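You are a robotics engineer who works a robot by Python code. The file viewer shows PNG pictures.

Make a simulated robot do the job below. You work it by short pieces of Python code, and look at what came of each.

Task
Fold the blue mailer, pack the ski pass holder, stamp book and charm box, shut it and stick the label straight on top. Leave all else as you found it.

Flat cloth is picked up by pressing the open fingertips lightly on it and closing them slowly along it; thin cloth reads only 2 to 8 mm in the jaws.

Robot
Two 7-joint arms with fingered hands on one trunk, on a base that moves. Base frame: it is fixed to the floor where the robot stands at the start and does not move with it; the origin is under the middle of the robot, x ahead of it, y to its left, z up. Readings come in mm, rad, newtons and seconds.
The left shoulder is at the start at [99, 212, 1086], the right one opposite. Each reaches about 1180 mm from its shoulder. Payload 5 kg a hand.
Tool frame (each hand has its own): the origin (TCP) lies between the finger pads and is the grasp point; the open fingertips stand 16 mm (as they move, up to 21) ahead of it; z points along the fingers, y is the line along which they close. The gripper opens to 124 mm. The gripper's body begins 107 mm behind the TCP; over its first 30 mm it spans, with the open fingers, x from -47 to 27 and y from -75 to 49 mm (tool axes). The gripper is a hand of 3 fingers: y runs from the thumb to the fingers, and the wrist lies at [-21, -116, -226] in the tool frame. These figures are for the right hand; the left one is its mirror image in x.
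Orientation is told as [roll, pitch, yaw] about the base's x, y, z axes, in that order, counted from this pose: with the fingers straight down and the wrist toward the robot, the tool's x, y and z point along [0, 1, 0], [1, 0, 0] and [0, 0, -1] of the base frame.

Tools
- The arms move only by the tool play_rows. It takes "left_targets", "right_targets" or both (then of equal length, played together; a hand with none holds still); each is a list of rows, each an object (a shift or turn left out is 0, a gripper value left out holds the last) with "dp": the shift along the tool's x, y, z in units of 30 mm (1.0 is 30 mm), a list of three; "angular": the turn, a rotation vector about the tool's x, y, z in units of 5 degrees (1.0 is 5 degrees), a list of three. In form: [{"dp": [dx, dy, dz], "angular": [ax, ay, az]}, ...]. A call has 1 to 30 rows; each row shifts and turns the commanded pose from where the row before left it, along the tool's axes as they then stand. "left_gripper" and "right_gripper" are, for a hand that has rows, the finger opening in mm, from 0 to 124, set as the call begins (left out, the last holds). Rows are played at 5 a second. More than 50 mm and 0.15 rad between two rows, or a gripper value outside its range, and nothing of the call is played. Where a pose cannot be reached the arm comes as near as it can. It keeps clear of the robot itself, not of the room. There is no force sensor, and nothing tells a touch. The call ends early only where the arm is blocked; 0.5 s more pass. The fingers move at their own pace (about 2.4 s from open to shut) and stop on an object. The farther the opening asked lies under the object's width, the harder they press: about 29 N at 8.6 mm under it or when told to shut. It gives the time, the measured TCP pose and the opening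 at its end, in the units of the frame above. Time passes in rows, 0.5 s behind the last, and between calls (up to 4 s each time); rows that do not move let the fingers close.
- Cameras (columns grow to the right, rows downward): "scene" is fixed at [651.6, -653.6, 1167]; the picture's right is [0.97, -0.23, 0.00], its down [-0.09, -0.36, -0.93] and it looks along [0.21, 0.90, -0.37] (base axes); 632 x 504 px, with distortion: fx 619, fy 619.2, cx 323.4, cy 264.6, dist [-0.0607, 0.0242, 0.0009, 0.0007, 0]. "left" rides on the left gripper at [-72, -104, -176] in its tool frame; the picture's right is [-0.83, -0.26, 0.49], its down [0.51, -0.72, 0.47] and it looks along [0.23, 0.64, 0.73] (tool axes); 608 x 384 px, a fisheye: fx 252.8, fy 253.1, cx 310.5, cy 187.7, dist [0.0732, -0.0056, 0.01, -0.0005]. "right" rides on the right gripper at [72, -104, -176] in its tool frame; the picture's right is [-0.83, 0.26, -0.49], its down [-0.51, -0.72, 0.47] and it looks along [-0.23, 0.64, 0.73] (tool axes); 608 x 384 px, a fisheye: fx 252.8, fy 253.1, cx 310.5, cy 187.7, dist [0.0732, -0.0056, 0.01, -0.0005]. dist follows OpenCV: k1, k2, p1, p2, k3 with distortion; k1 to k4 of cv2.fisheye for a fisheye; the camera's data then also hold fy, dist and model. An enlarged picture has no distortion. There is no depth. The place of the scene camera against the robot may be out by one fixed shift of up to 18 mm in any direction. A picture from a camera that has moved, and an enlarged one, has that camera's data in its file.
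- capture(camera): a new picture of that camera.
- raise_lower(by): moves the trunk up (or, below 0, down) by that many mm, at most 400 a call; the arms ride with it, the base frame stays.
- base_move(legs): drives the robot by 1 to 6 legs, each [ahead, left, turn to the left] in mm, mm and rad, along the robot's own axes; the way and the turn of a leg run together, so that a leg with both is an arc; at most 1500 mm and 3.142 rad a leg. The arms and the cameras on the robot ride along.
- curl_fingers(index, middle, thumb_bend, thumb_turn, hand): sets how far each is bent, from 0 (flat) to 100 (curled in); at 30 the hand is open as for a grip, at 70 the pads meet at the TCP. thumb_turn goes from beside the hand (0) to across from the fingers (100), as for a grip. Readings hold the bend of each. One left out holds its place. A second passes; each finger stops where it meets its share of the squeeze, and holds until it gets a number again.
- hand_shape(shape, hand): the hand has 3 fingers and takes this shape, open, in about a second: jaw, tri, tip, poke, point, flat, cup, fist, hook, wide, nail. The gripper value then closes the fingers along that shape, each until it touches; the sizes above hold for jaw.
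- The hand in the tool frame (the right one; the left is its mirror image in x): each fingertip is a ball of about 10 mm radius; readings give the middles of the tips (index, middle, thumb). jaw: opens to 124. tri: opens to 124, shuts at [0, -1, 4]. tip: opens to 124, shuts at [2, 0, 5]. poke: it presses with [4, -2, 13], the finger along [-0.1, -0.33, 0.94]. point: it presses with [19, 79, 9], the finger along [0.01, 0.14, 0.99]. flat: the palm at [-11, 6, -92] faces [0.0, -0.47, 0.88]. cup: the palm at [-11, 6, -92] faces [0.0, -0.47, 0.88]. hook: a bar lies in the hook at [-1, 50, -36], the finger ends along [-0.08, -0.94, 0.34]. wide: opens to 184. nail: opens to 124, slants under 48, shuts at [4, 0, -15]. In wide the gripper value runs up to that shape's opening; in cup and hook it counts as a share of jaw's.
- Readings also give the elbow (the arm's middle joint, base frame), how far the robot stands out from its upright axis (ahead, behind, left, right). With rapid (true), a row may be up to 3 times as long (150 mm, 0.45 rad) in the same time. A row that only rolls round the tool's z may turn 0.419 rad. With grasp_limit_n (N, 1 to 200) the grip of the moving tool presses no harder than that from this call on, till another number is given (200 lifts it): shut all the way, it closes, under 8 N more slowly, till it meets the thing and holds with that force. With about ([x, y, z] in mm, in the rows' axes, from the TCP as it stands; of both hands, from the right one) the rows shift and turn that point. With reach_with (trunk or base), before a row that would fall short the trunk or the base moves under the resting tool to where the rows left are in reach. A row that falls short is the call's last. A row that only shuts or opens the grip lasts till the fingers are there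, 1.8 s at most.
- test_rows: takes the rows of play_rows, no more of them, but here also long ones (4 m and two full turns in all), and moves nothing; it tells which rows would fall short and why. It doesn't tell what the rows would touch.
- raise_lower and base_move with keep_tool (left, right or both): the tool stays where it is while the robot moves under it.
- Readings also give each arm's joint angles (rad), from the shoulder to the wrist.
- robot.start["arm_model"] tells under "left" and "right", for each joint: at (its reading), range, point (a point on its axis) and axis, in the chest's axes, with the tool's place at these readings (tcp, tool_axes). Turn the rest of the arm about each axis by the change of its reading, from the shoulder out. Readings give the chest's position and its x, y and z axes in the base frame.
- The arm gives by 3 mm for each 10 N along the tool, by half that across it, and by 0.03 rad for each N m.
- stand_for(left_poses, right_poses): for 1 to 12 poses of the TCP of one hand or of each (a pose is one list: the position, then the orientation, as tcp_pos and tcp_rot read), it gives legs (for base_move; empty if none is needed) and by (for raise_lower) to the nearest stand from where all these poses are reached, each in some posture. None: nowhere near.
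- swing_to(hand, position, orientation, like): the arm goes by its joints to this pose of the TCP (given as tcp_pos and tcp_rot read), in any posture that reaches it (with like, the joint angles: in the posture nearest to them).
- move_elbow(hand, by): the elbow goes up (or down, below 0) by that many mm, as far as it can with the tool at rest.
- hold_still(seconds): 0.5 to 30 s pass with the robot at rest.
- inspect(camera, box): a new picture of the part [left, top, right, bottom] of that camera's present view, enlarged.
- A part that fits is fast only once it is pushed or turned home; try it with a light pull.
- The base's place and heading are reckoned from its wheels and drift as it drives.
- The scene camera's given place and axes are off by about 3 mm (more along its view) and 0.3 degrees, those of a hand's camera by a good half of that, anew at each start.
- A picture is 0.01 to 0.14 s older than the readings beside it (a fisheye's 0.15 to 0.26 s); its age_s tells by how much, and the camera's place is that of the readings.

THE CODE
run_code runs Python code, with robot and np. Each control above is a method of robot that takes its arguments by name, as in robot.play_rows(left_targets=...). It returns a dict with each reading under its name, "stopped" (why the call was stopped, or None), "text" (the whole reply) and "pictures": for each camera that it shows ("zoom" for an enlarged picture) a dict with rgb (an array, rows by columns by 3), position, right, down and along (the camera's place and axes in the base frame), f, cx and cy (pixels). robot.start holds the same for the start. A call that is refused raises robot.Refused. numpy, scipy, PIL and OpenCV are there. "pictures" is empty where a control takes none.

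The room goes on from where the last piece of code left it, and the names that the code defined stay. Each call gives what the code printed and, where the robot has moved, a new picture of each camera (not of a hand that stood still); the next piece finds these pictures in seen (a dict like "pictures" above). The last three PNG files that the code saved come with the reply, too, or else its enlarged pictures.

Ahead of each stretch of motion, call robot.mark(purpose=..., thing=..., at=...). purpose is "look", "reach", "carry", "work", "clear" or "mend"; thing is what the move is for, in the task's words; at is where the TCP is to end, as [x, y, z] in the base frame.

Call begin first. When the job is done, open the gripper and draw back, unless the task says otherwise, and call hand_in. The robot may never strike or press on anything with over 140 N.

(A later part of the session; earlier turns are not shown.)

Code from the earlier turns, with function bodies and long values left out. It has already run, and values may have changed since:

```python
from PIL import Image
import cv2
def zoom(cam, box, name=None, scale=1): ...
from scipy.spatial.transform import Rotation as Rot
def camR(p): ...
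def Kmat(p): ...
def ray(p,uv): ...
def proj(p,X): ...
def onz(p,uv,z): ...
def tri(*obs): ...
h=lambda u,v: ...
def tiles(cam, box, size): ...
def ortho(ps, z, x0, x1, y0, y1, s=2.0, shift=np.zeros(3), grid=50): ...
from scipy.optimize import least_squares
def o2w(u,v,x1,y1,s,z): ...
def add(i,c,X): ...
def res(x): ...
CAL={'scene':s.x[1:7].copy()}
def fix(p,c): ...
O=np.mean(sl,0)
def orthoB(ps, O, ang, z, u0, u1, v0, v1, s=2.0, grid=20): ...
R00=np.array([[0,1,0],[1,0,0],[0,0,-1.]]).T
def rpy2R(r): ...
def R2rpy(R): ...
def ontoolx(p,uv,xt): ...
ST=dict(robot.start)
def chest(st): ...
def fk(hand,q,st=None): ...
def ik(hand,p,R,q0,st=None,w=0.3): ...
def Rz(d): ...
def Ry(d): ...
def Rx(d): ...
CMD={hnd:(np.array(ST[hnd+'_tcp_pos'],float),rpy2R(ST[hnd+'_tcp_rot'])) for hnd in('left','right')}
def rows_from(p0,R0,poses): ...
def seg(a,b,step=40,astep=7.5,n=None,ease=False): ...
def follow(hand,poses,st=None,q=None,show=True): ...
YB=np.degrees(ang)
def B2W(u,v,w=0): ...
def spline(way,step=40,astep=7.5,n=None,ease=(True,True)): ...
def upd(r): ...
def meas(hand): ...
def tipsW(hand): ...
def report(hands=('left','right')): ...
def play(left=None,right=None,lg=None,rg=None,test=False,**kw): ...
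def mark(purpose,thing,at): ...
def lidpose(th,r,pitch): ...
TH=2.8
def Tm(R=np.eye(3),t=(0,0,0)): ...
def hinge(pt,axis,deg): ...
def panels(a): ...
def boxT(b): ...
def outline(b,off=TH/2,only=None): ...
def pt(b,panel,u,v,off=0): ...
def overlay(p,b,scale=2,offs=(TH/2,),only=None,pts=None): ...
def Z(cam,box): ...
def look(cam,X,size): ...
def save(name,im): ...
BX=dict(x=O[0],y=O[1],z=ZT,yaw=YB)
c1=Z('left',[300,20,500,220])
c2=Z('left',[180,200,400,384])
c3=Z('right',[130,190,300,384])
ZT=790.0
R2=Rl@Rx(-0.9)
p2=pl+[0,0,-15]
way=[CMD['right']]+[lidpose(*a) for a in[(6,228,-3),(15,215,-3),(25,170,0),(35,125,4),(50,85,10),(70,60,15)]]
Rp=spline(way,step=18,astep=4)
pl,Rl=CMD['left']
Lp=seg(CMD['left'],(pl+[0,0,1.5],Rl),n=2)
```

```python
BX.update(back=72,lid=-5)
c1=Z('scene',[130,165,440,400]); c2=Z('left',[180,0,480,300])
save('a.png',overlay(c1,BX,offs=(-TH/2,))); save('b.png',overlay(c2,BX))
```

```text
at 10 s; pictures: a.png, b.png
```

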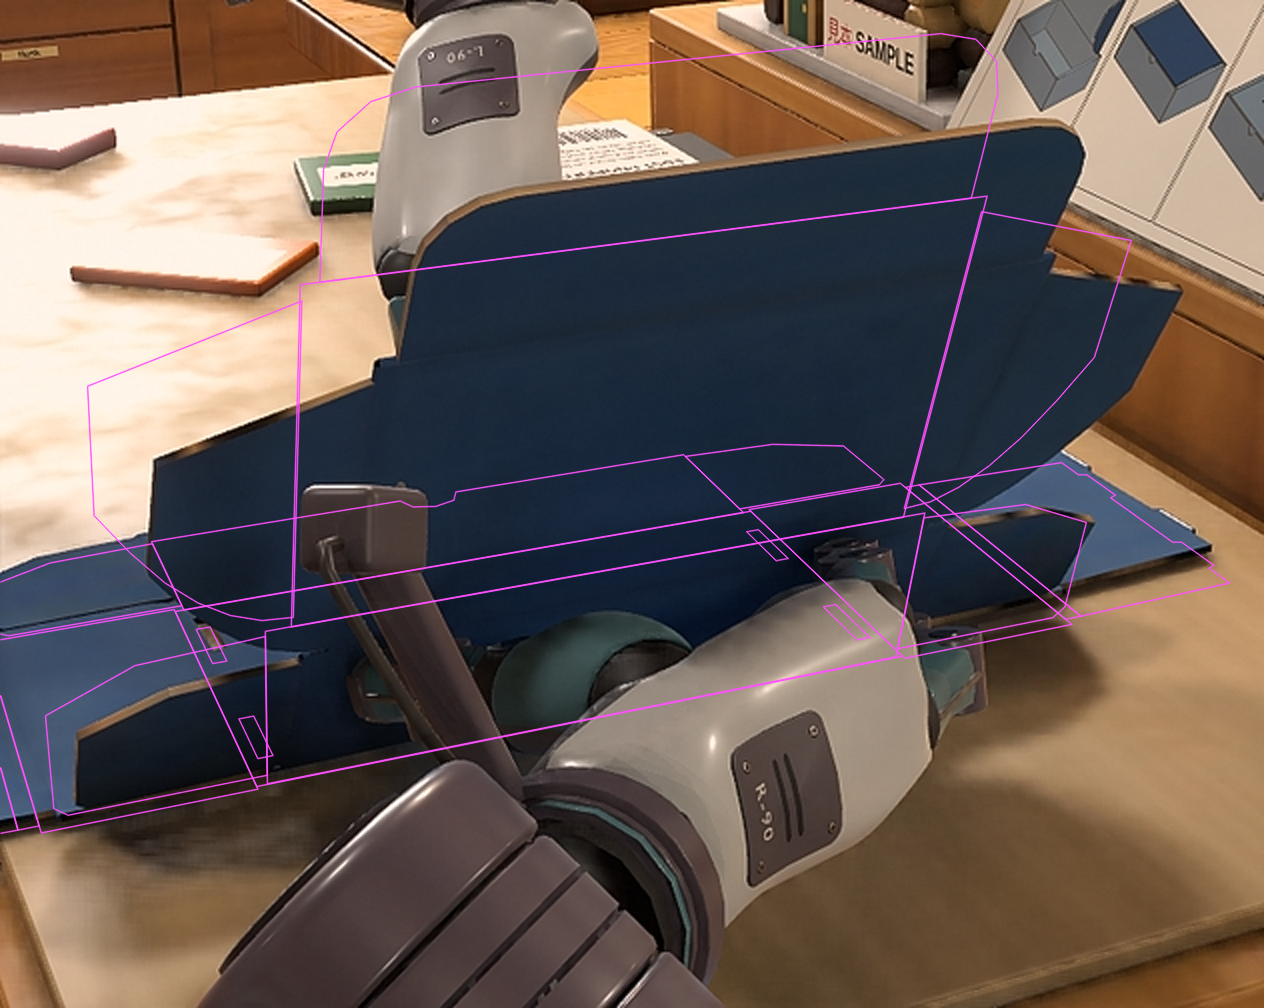

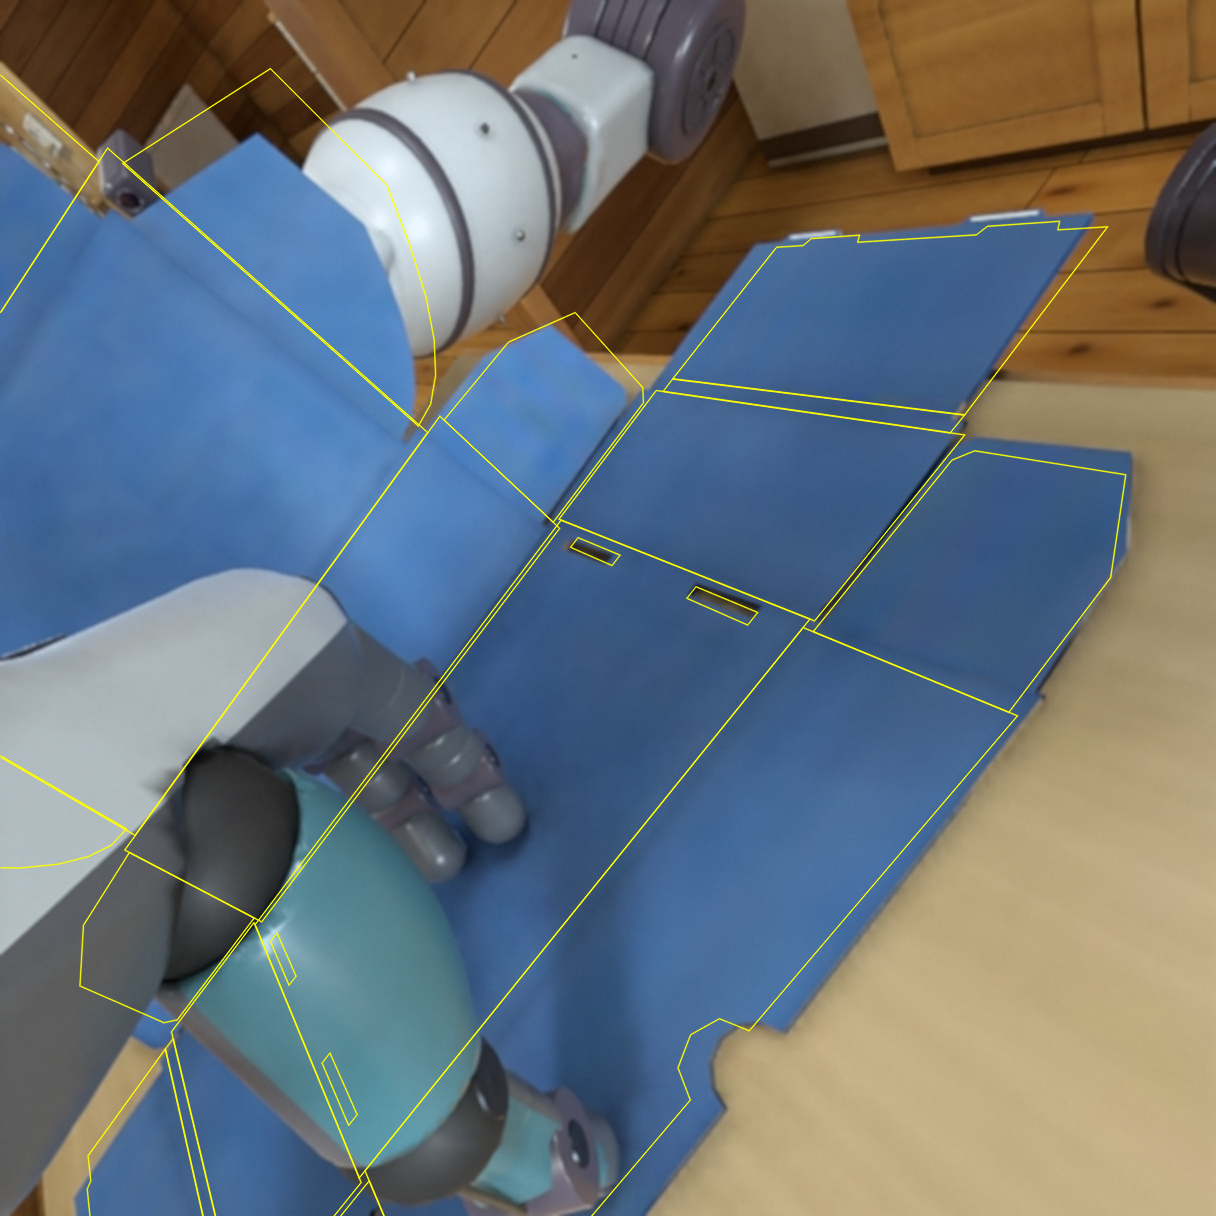

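```python
def fit(b,obs,keys,prior=0.02,verbose=True):
    def f(x):
        bb=dict(b); bb.update(zip(keys,x)); r=[]; T=boxT(bb); PP=panels(bb)
        for p,panel,u,v,off,px in obs:
            X=(T@PP[panel][0]@np.array([u,v,off*TH/2,1.]))[:3]; d=ray(p,h(*px))[0]
            r+=list(np.cross(d,X-p['position']))
        return np.r_[r,prior*(x-x0)]
    x0=np.array([b.get(k,0.) for k in keys],float)
    s=least_squares(f,x0,loss='soft_l1'); bb=dict(b); bb.update(zip(keys,[float(v) for v in s.x]))
    if verbose: print({k:round(bb[k],1) for k in keys},'res',np.linalg.norm(s.fun[:3*len(obs)].reshape(-1,3),axis=1))
    return bb
obs=[(c1,'wR',-151,-233.5,-1,(155,461)),(c1,'wR',-151,-187,-1,(148,570)),(c1,'wL',151,-233.5,-1,(1180,293)),(c1,'wL',151,-187,-1,(1131,389)),
(c1,'beR',-167.3,-111.7,-1,(78,737)),(c1,'beL',167.3,-111.7,-1,(1094,522)),(c1,'iL',239,-61,1,(1211,544)),(c1,'tuck',-70.5,-316,-1,(510,197)),(c1,'tuck',70.5,-316,-1,(1040,125)),
(c2,'iR',-239,61,1,(1090,214)),(c2,'iR',-239,-61,1,(755,244)),(c2,'feR',-167.3,111.7,1,(1132,453)),(c2,'front',-105,129,1,(1042,696)),(c2,'wR',-151,-233.5,1,(258,133)),(c2,'beR',-167.3,-111.7,1,(550,325)),(c2,'front',11,129,1,(723,1108)),(c2,'front',-11,129,1,(783,1030))]
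BX=fit(BX,obs,['x','y','z','yaw','back','lid','tuck'])
def toB(X,b=None):
    b=b or BX; T=np.linalg.inv(boxT(b)); X=np.atleast_2d(X); return X@T[:3,:3].T+T[:3,3]
print(toB(tipsW('right')),toB(tipsW('left')))
save('a.png',overlay(c1,BX,offs=(-TH/2,),pts=tipsW('right')))
```

```text
{'x': 730.7, 'y': 120.1, 'z': 793.8, 'yaw': 13.1, 'back': 55.4, 'lid': 3.1, 'tuck': -2.7} res [1.2 1.2 1.7 0.8 0.7 0.5 0.5 0.8 1.5 0.8 1.9 0.9 0.6 1.8 1.1 0.9 1.3]
[[  61.9 -110.8   47.9]
 [  63.1 -116.3   23.6]
 [ -81.6 -105.9   40. ]] [[ -7.4  19.   10.6]
 [ 15.4  11.1  13.7]
 [ 40.8 110.8  11.6]]
at 10 s; pictures: a.png
```

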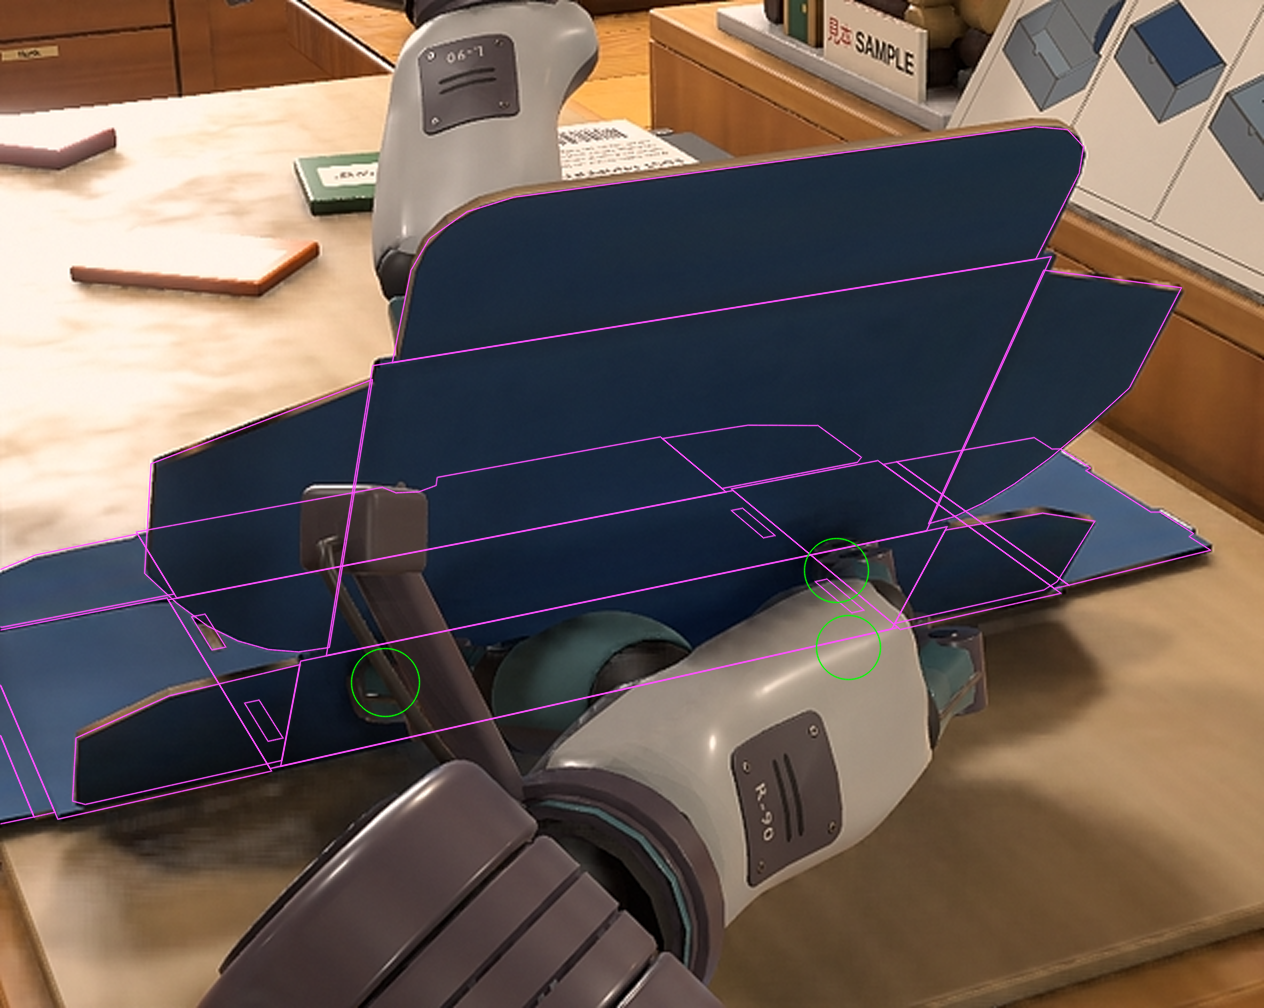

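```python
b2=fit(BX,obs,['x','y','z','yaw','rx','ry','front','back','lid','tuck'])
c3=Z('scene',[70,300,175,384]); c4=Z('scene',[335,260,440,344])
save('a.png',overlay(c3,b2,only=['iR','oR','beR','feR'])); save('b.png',overlay(c4,b2,only=['iL','oL','beL']))
```

```text
{'x': 730.4, 'y': 119.5, 'z': 793.1, 'yaw': 13.1, 'rx': -1.0, 'ry': 0.2, 'front': 0.4, 'back': 53.9, 'lid': 3.6, 'tuck': -2.7} res [0.9 1.  1.4 0.3 1.  0.3 0.4 1.4 0.9 0.5 0.5 0.1 0.4 1.6 0.9 0.4 0.4]
at 10 s; pictures: a.png, b.png
```

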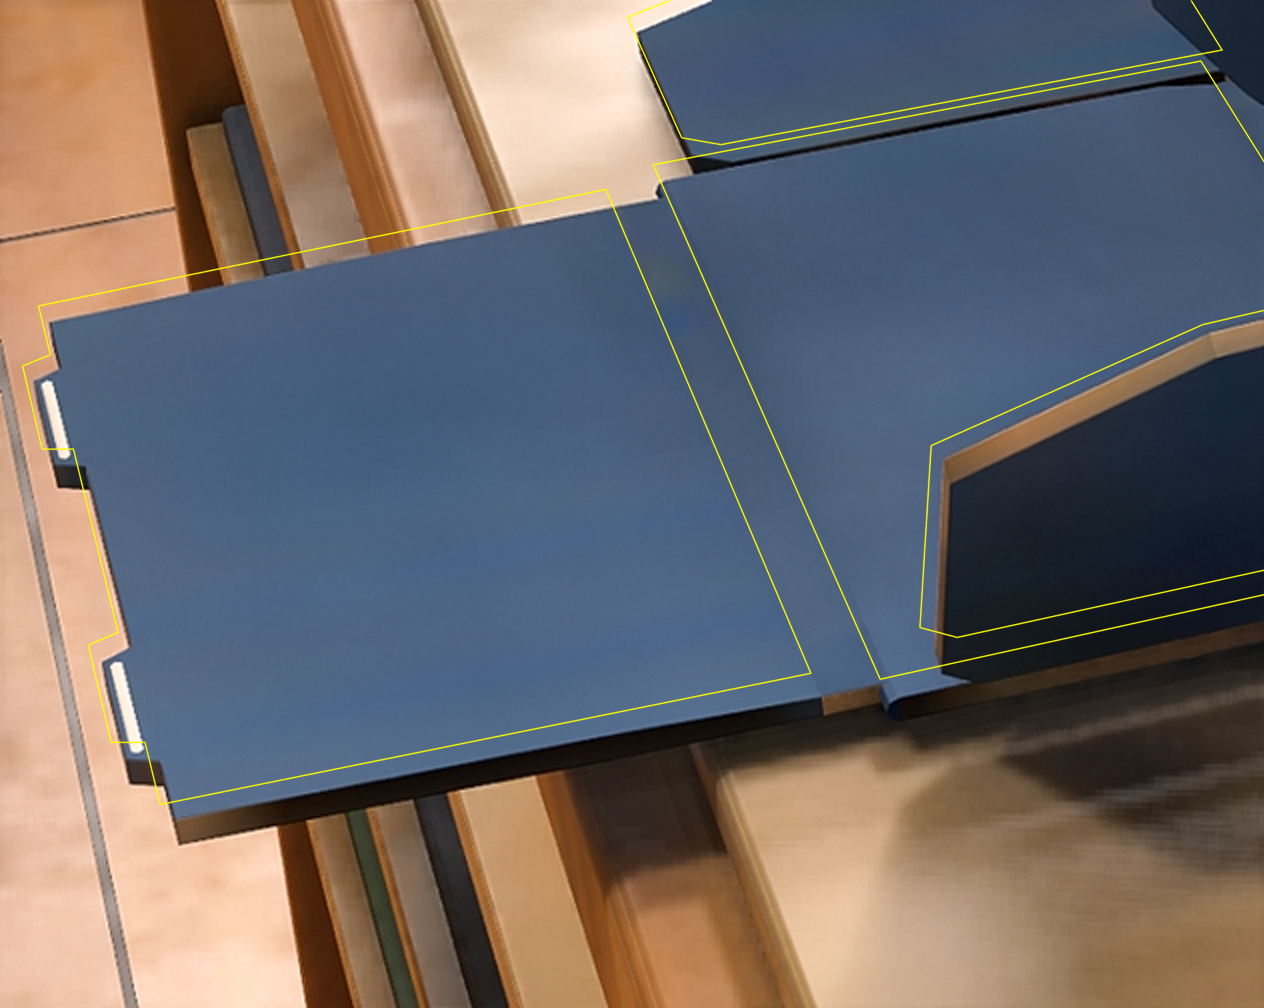

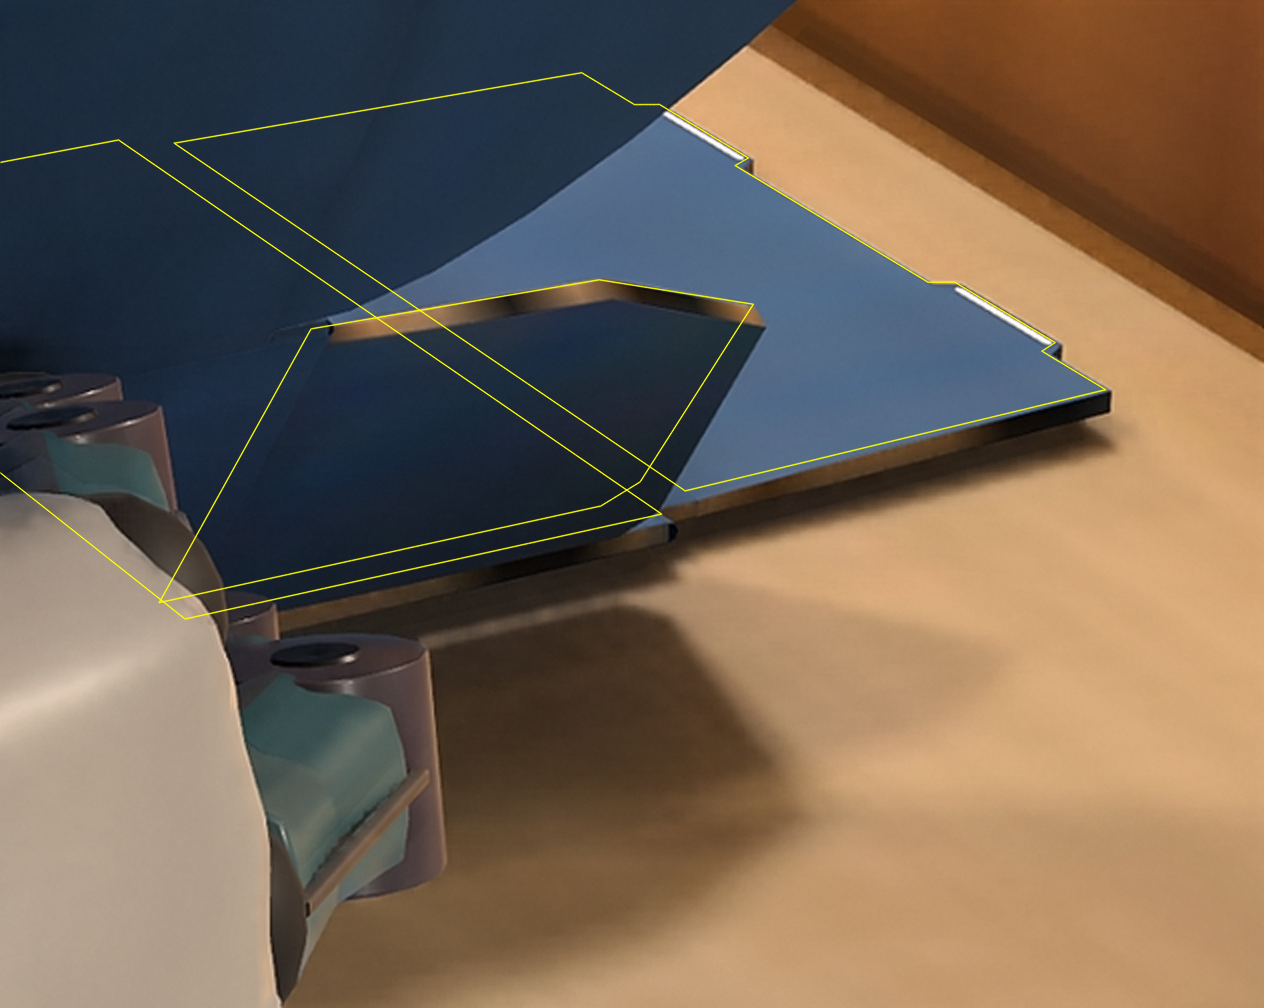

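```python
BX.update(x=730.4,y=119.6,z=ZT,yaw=13.1,back=55,lid=3,tuck=0)
def B2W(u,v,w=0,b=None):
    b=b or BX; return np.array([b['x'],b['y'],ZT])+Rz(b['yaw'])@np.array([u,v,w],float)
def lidpose(th,r,pitch,u=-10):
    t=np.radians(th); v=-66-r*np.cos(t)-12*np.sin(t); w=r*np.sin(t)-12*np.cos(t)-1.4
    R=Rz(BX['yaw'])@Rx(90-pitch)@R00
    return B2W(u,v,w)-R@np.array([9,0,4]),R
way=[CMD['right']]+[lidpose(*a) for a in[(70,59,17),(90,54,21),(105,53,24),(116,53,27)]]
Rp=spline(way,step=7,astep=3)
pl,Rl=CMD['left']
Lp=seg(CMD['left'],(pl+[0,0,-3.5],Rl),n=1)
mark('work','blue mailer',Rp[-1][0])
r=play(Lp,[CMD['right']]+Rp); report()
BX.update(back=116)
c1=Z('scene',[130,130,440,400]); c2=Z('left',[180,0,480,300])
save('a.png',overlay(c1,BX,offs=(-TH/2,))); save('b.png',overlay(c2,BX))
```

```text
left tcp [736.8 186.4 807.1] err [-0.7 -0.2  5.9] roterr [-0.1  0.1 -0. ] open 79.4 jaw bend [44.0, 45.0, 44.0, 99.0] 
   tips [[-9.7, 49.9, 5.5], [14.9, 47.5, 5.3], [0.7, -51.3, 3.1]] elbow [415.3, 560.1, 1187.0] q [-0.571, 2.271, 0.932, 1.721, 2.44, -0.812, -1.436]
right tcp [732.3  55.2 837.4] err [-2.2 -2.5  2.1] roterr [-0.1 -0.7 -0.6] open 116.8 jaw bend [31.0, 30.0, 34.0, 97.0] 
   tips [[8.1, 69.2, 4.0], [-16.6, 73.0, 4.5], [0.3, -72.6, 2.2]] elbow [350.9, -433.8, 744.0] q [1.194, 0.52, -0.576, 1.906, 1.206, -0.89, 0.878]
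t 12.6 stopped None chest [81.3, -1.2, 1097.7]
at 14 s; pictures: scene, right, left, a.png, b.png
```

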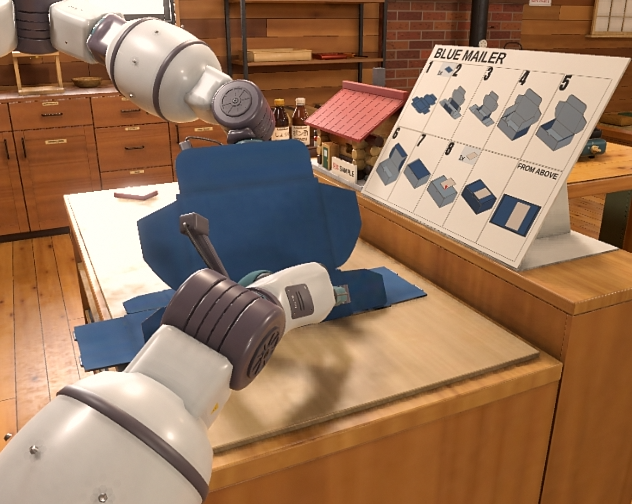

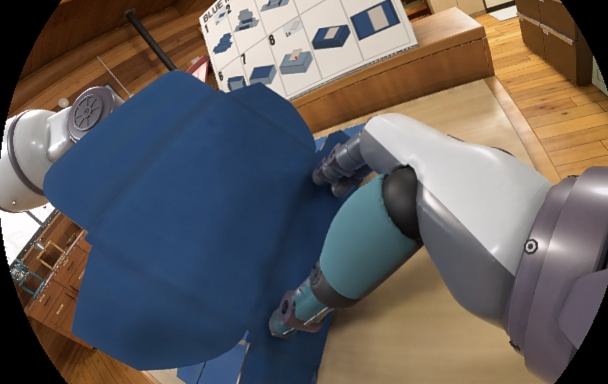

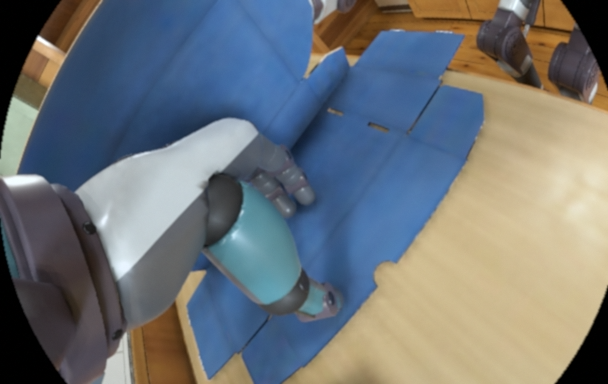

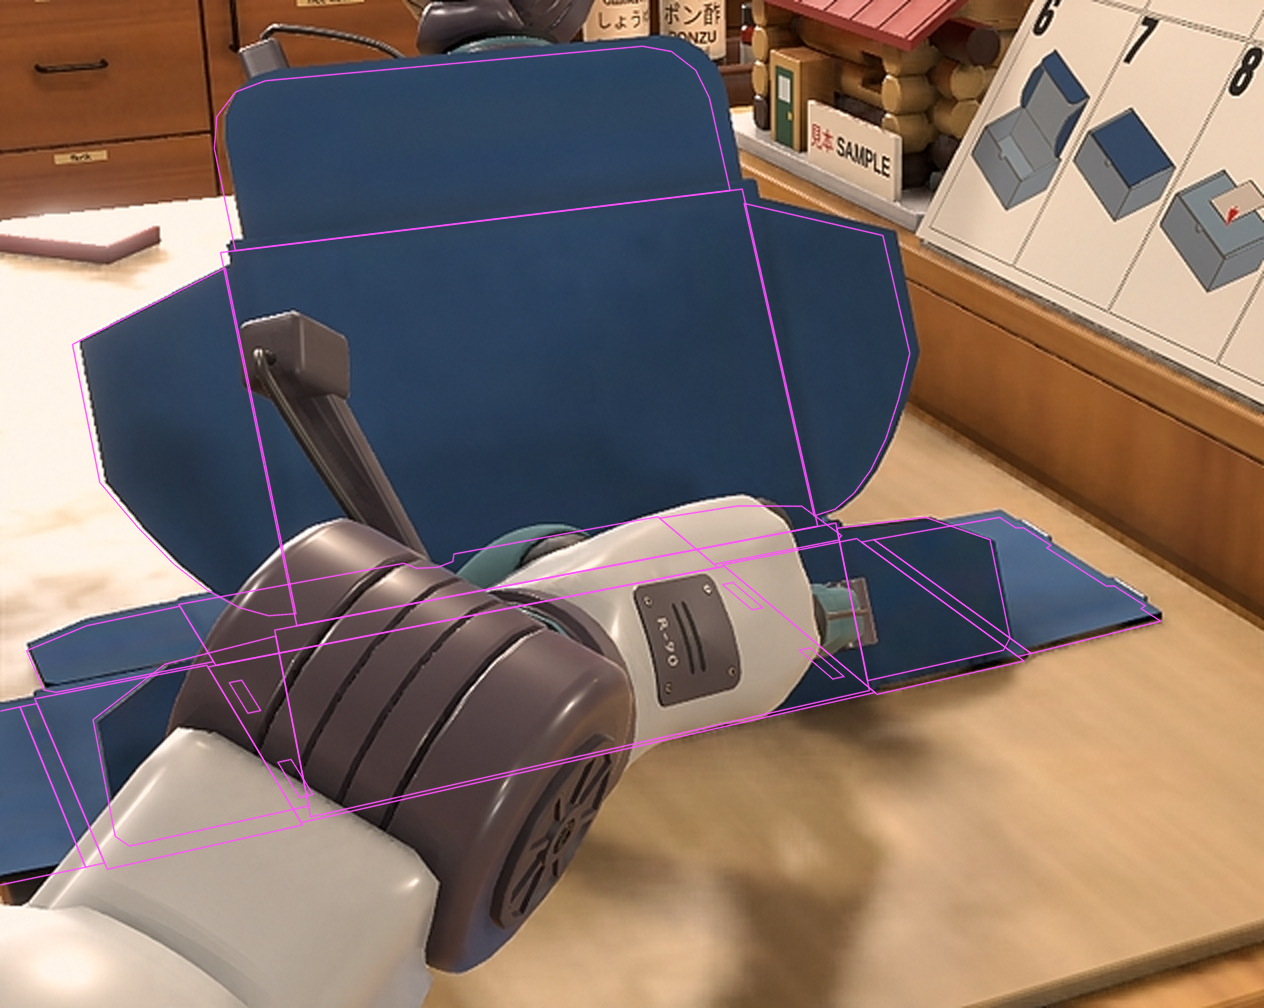

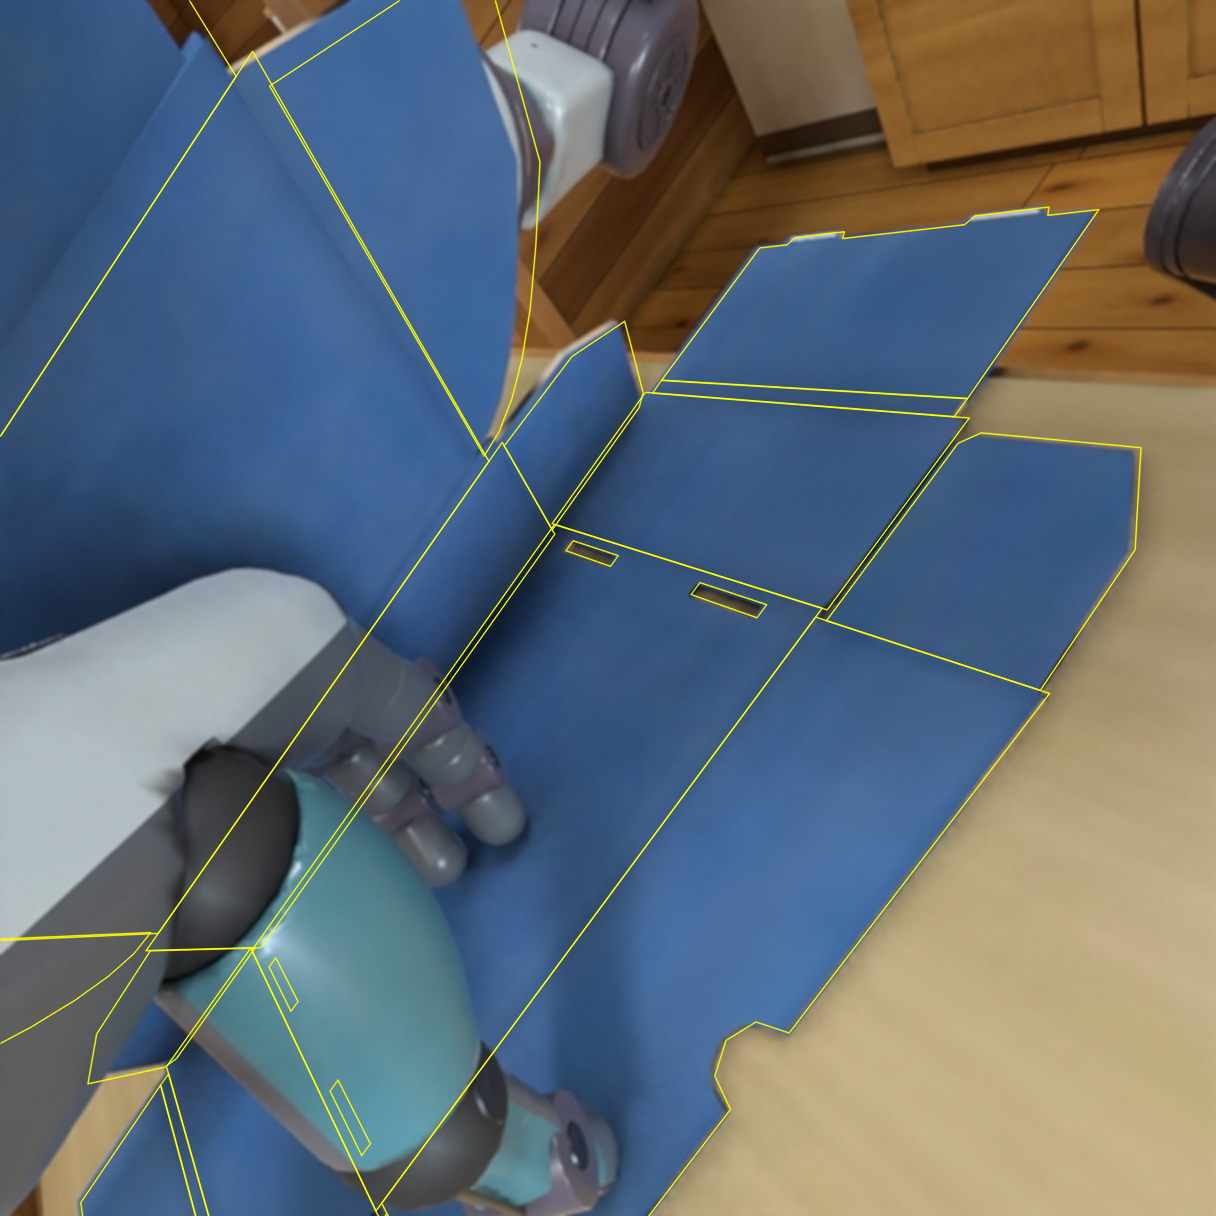

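```python
obs=[(c1,'wR',-151,-233.5,-1,(81,342)),(c1,'wR',-151,-187,-1,(106,482)),(c1,'wL',151,-233.5,-1,(897,231)),(c1,'wL',151,-187,-1,(919,351)),(c1,'beL',167.3,-111.7,-1,(997,540)),(c2,'beR',-167.3,-111.7,1,(617,323)),(c2,'lid',-97.5,-258,1,(203,36))]
BX=fit(BX,obs,['back','lid'])
way=[CMD['right']]+[lidpose(*a) for a in[(100,53,24),(85,53,22),(72,55,20)]]
Rp=spline(way,step=10,astep=3)
mark('clear','blue mailer',Rp[-1][0])
r=play(None,Rp); report(['right'])
BX.update(back=80)
c1=Z('scene',[130,130,440,400]); c2=Z('left',[180,0,480,300])
save('a.png',overlay(c1,BX,offs=(-TH/2,))); save('b.png',overlay(c2,BX))
```

```text
{'back': 111.4, 'lid': 3.8} res [1.9 1.3 1.  0.7 1.  1.8 0.4]
right tcp [743.4  18.6 830.3] err [-0.2 -0.1  0.2] roterr [-0.  -0.4 -0.1] open 115.1 jaw bend [33.0, 30.0, 34.0, 97.0] 
   tips [[7.4, 67.4, 4.1], [-16.4, 71.5, 5.2], [1.2, -71.7, 1.8]] elbow [327.8, -441.7, 732.9] q [1.133, 0.541, -0.501, 1.84, 1.421, -0.841, 0.719]
t 16.9 stopped None chest [81.4, -0.9, 1097.7]
at 18 s; pictures: scene, right, a.png, b.png
```

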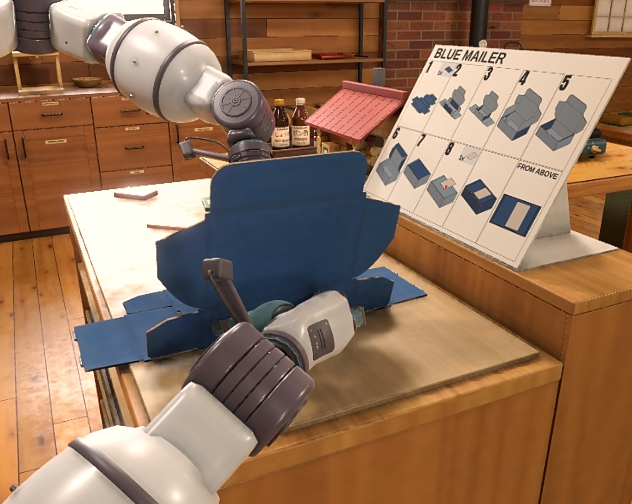

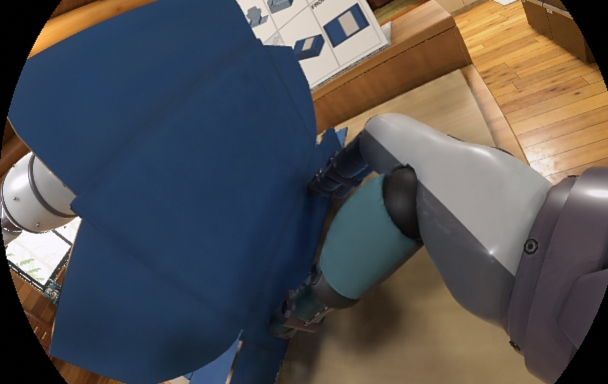

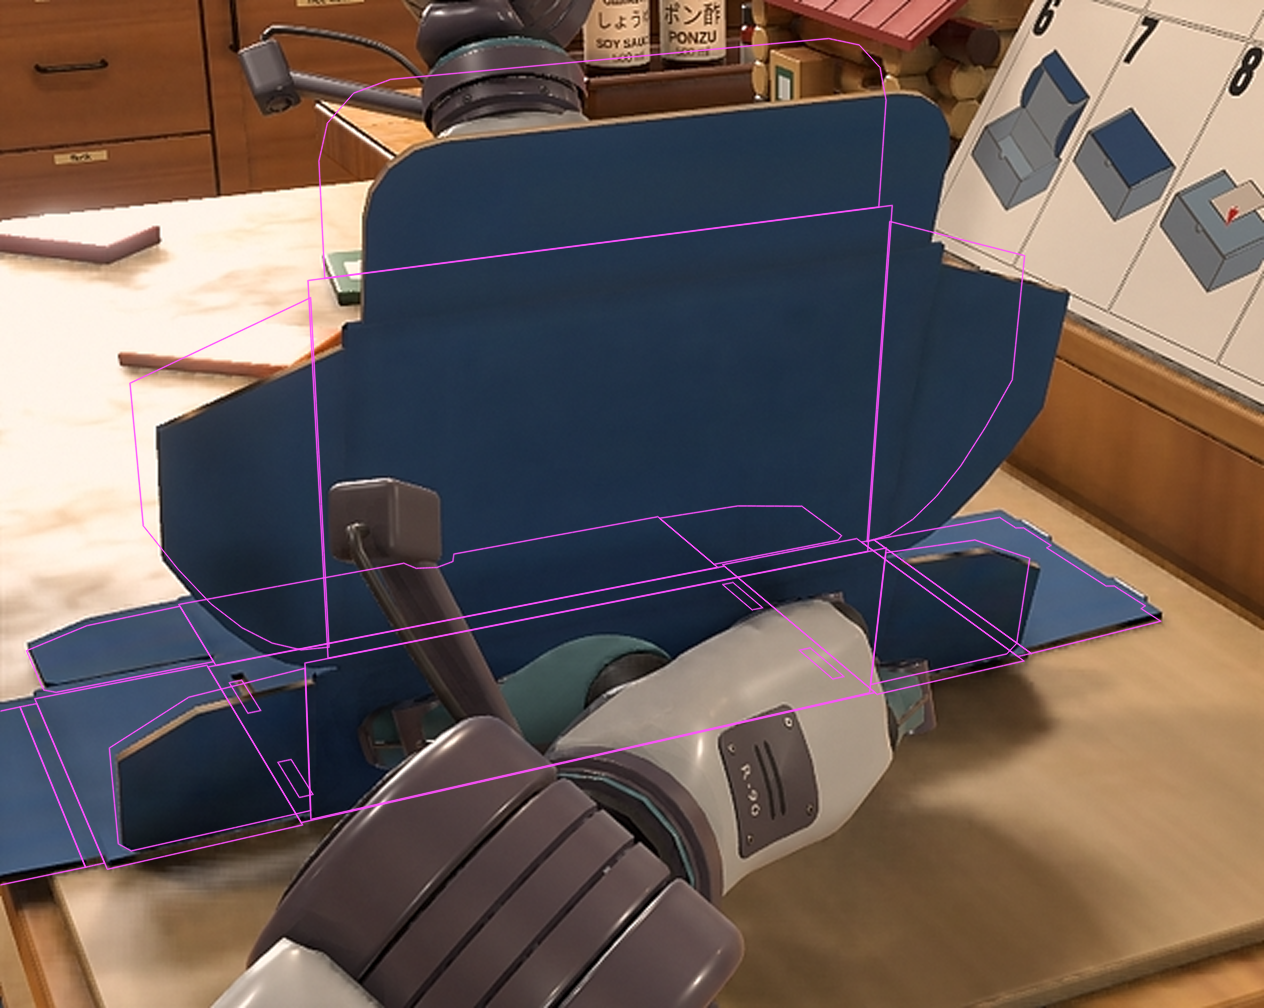

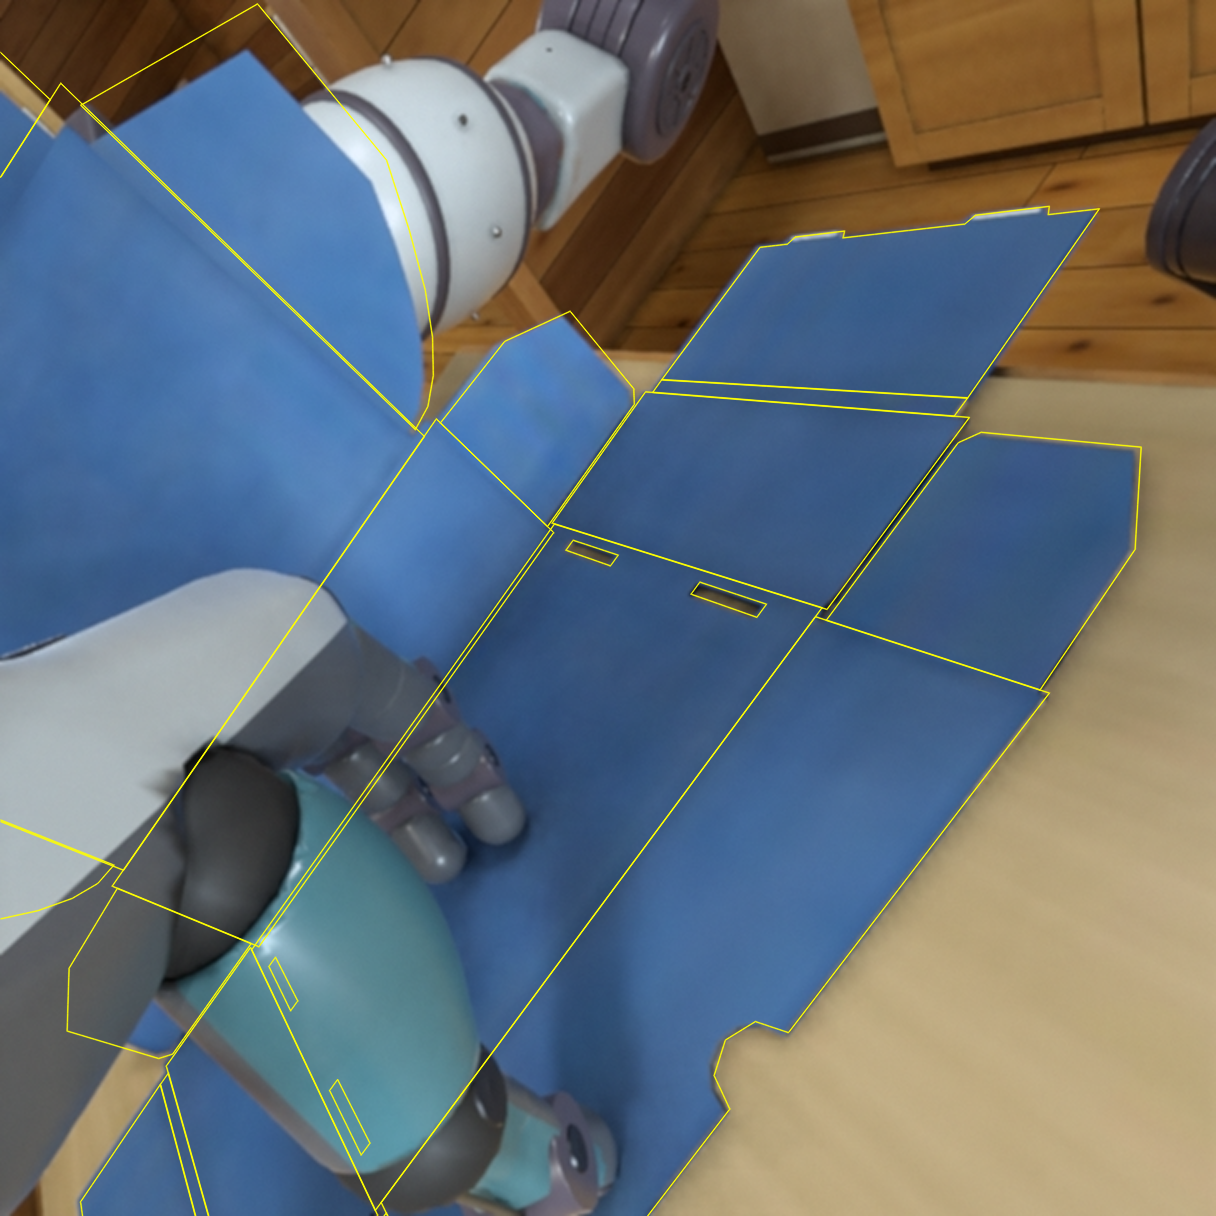

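```python
obs=[(c1,'wR',-151,-233.5,-1,(158,428)),(c1,'wR',-151,-187,-1,(161,557)),(c1,'wL',151,-233.5,-1,(1068,295)),(c1,'wL',151,-187,-1,(1043,408)),(c1,'beL',167.3,-111.7,-1,(1040,568)),(c1,'beR',-167.3,-111.7,-1,(120,762)),(c2,'beR',-167.3,-111.7,1,(560,317)),(c2,'wR',-151,-233.5,1,(246,50))]
BX=fit(BX,obs,['back','lid'])
def toP(X,panel,b=None):
    b=b or BX; T=np.linalg.inv(boxT(b)@panels(b)[panel][0]); X=np.atleast_2d(X); return X@T[:3,:3].T+T[:3,3]
print(toP(tipsW('right'),'back'))
c3=Z('right',[240,130,400,370]); save('a.png',overlay(c3,None))
```

```text
{'back': 70.9, 'lid': 3.0} res [2.  1.8 0.7 0.7 0.7 1.8 0.8 0.6]
[[  57.1 -120.5  -11.9]
 [  61.4 -101.4  -26. ]
 [ -81.9 -116.3  -17.6]]
at 20 s; pictures: a.png
```

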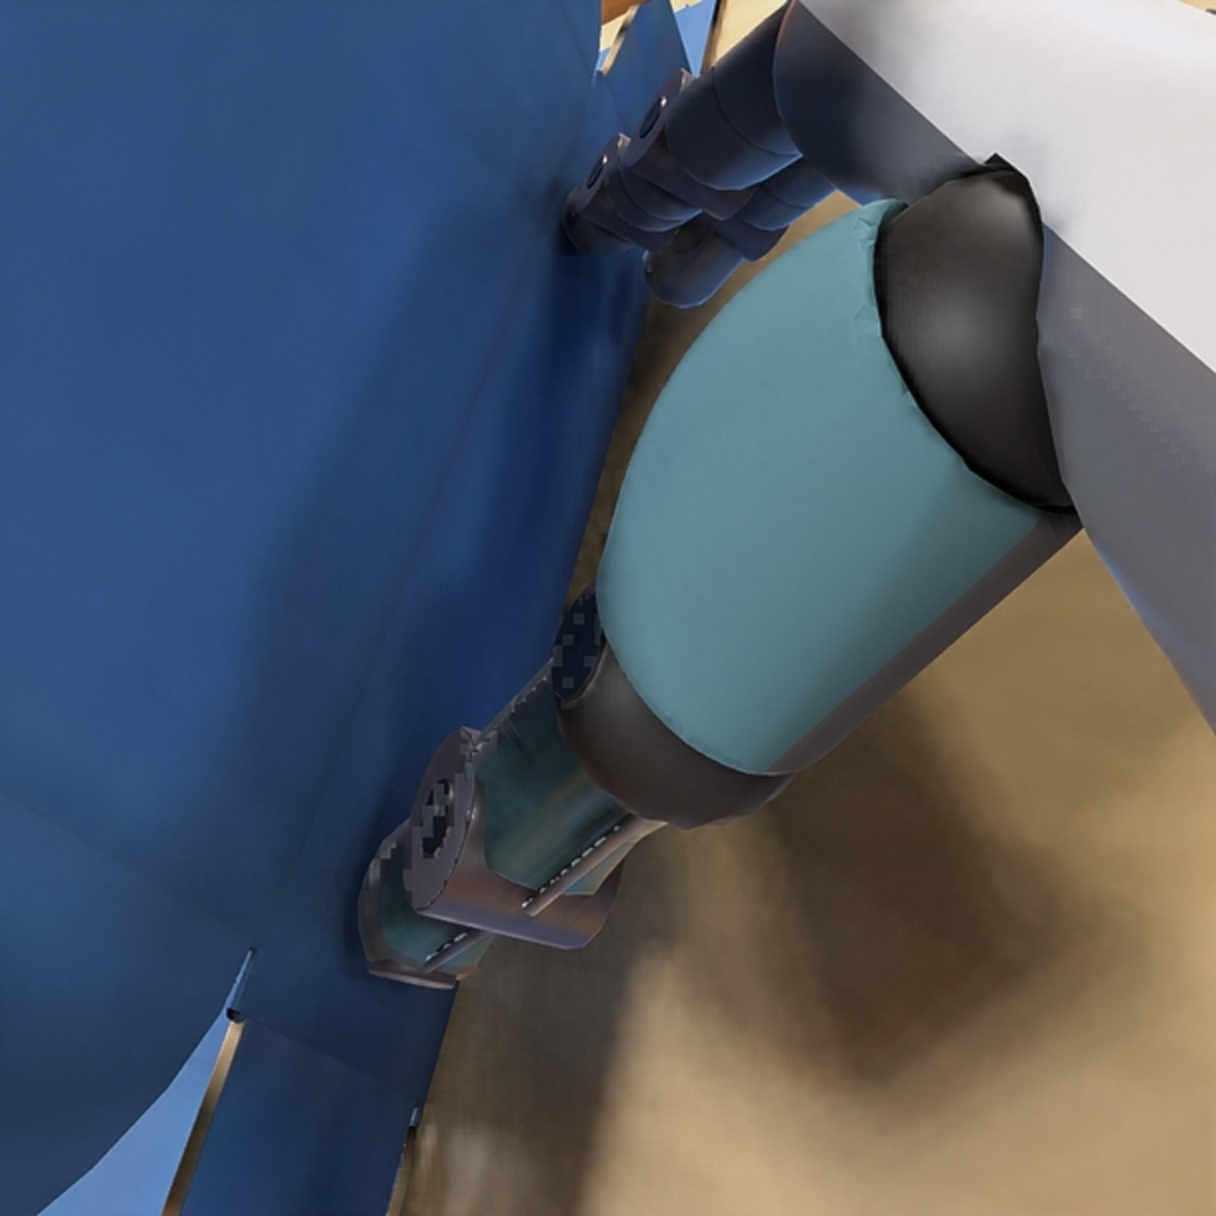

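```python
way=[CMD['right']]+[lidpose(*a) for a in[(60,55,17),(48,58,12)]]
p,R=way[-1]; way[-1]=(p+[0,0,2],R)
Rp=spline(way,step=8,astep=3)
print(toB(Rp[-1][0]+np.array(ST['right_fingertips'])@Rp[-1][1].T))
mark('clear','blue mailer',Rp[-1][0])
r=play(None,Rp); report(['right'])
BX.update(back=60)
c1=Z('scene',[130,150,440,400]); c2=Z('left',[180,0,480,300])
save('a.png',overlay(c1,BX,offs=(-TH/2,))); save('b.png',overlay(c2,BX))
```

```text
[[  57.4 -114.    35.5]
 [  61.5 -117.8   12. ]
 [ -81.7 -117.5   29.9]]
right tcp [746.8   0.1 815.7] err [-0.9 -0.8 -2. ] roterr [ 0.2 -0.2 -0.3] open 117.2 jaw bend [31.0, 30.0, 34.0, 97.0] 
   tips [[8.6, 70.1, 3.7], [-14.6, 71.4, 5.1], [1.2, -71.7, 1.8]] elbow [306.0, -430.3, 714.6] q [1.058, 0.51, -0.433, 1.778, 1.595, -0.808, 0.576]
t 22.0 stopped None chest [81.4, -0.8, 1097.7]
at 23 s; pictures: scene, right, a.png, b.png
```

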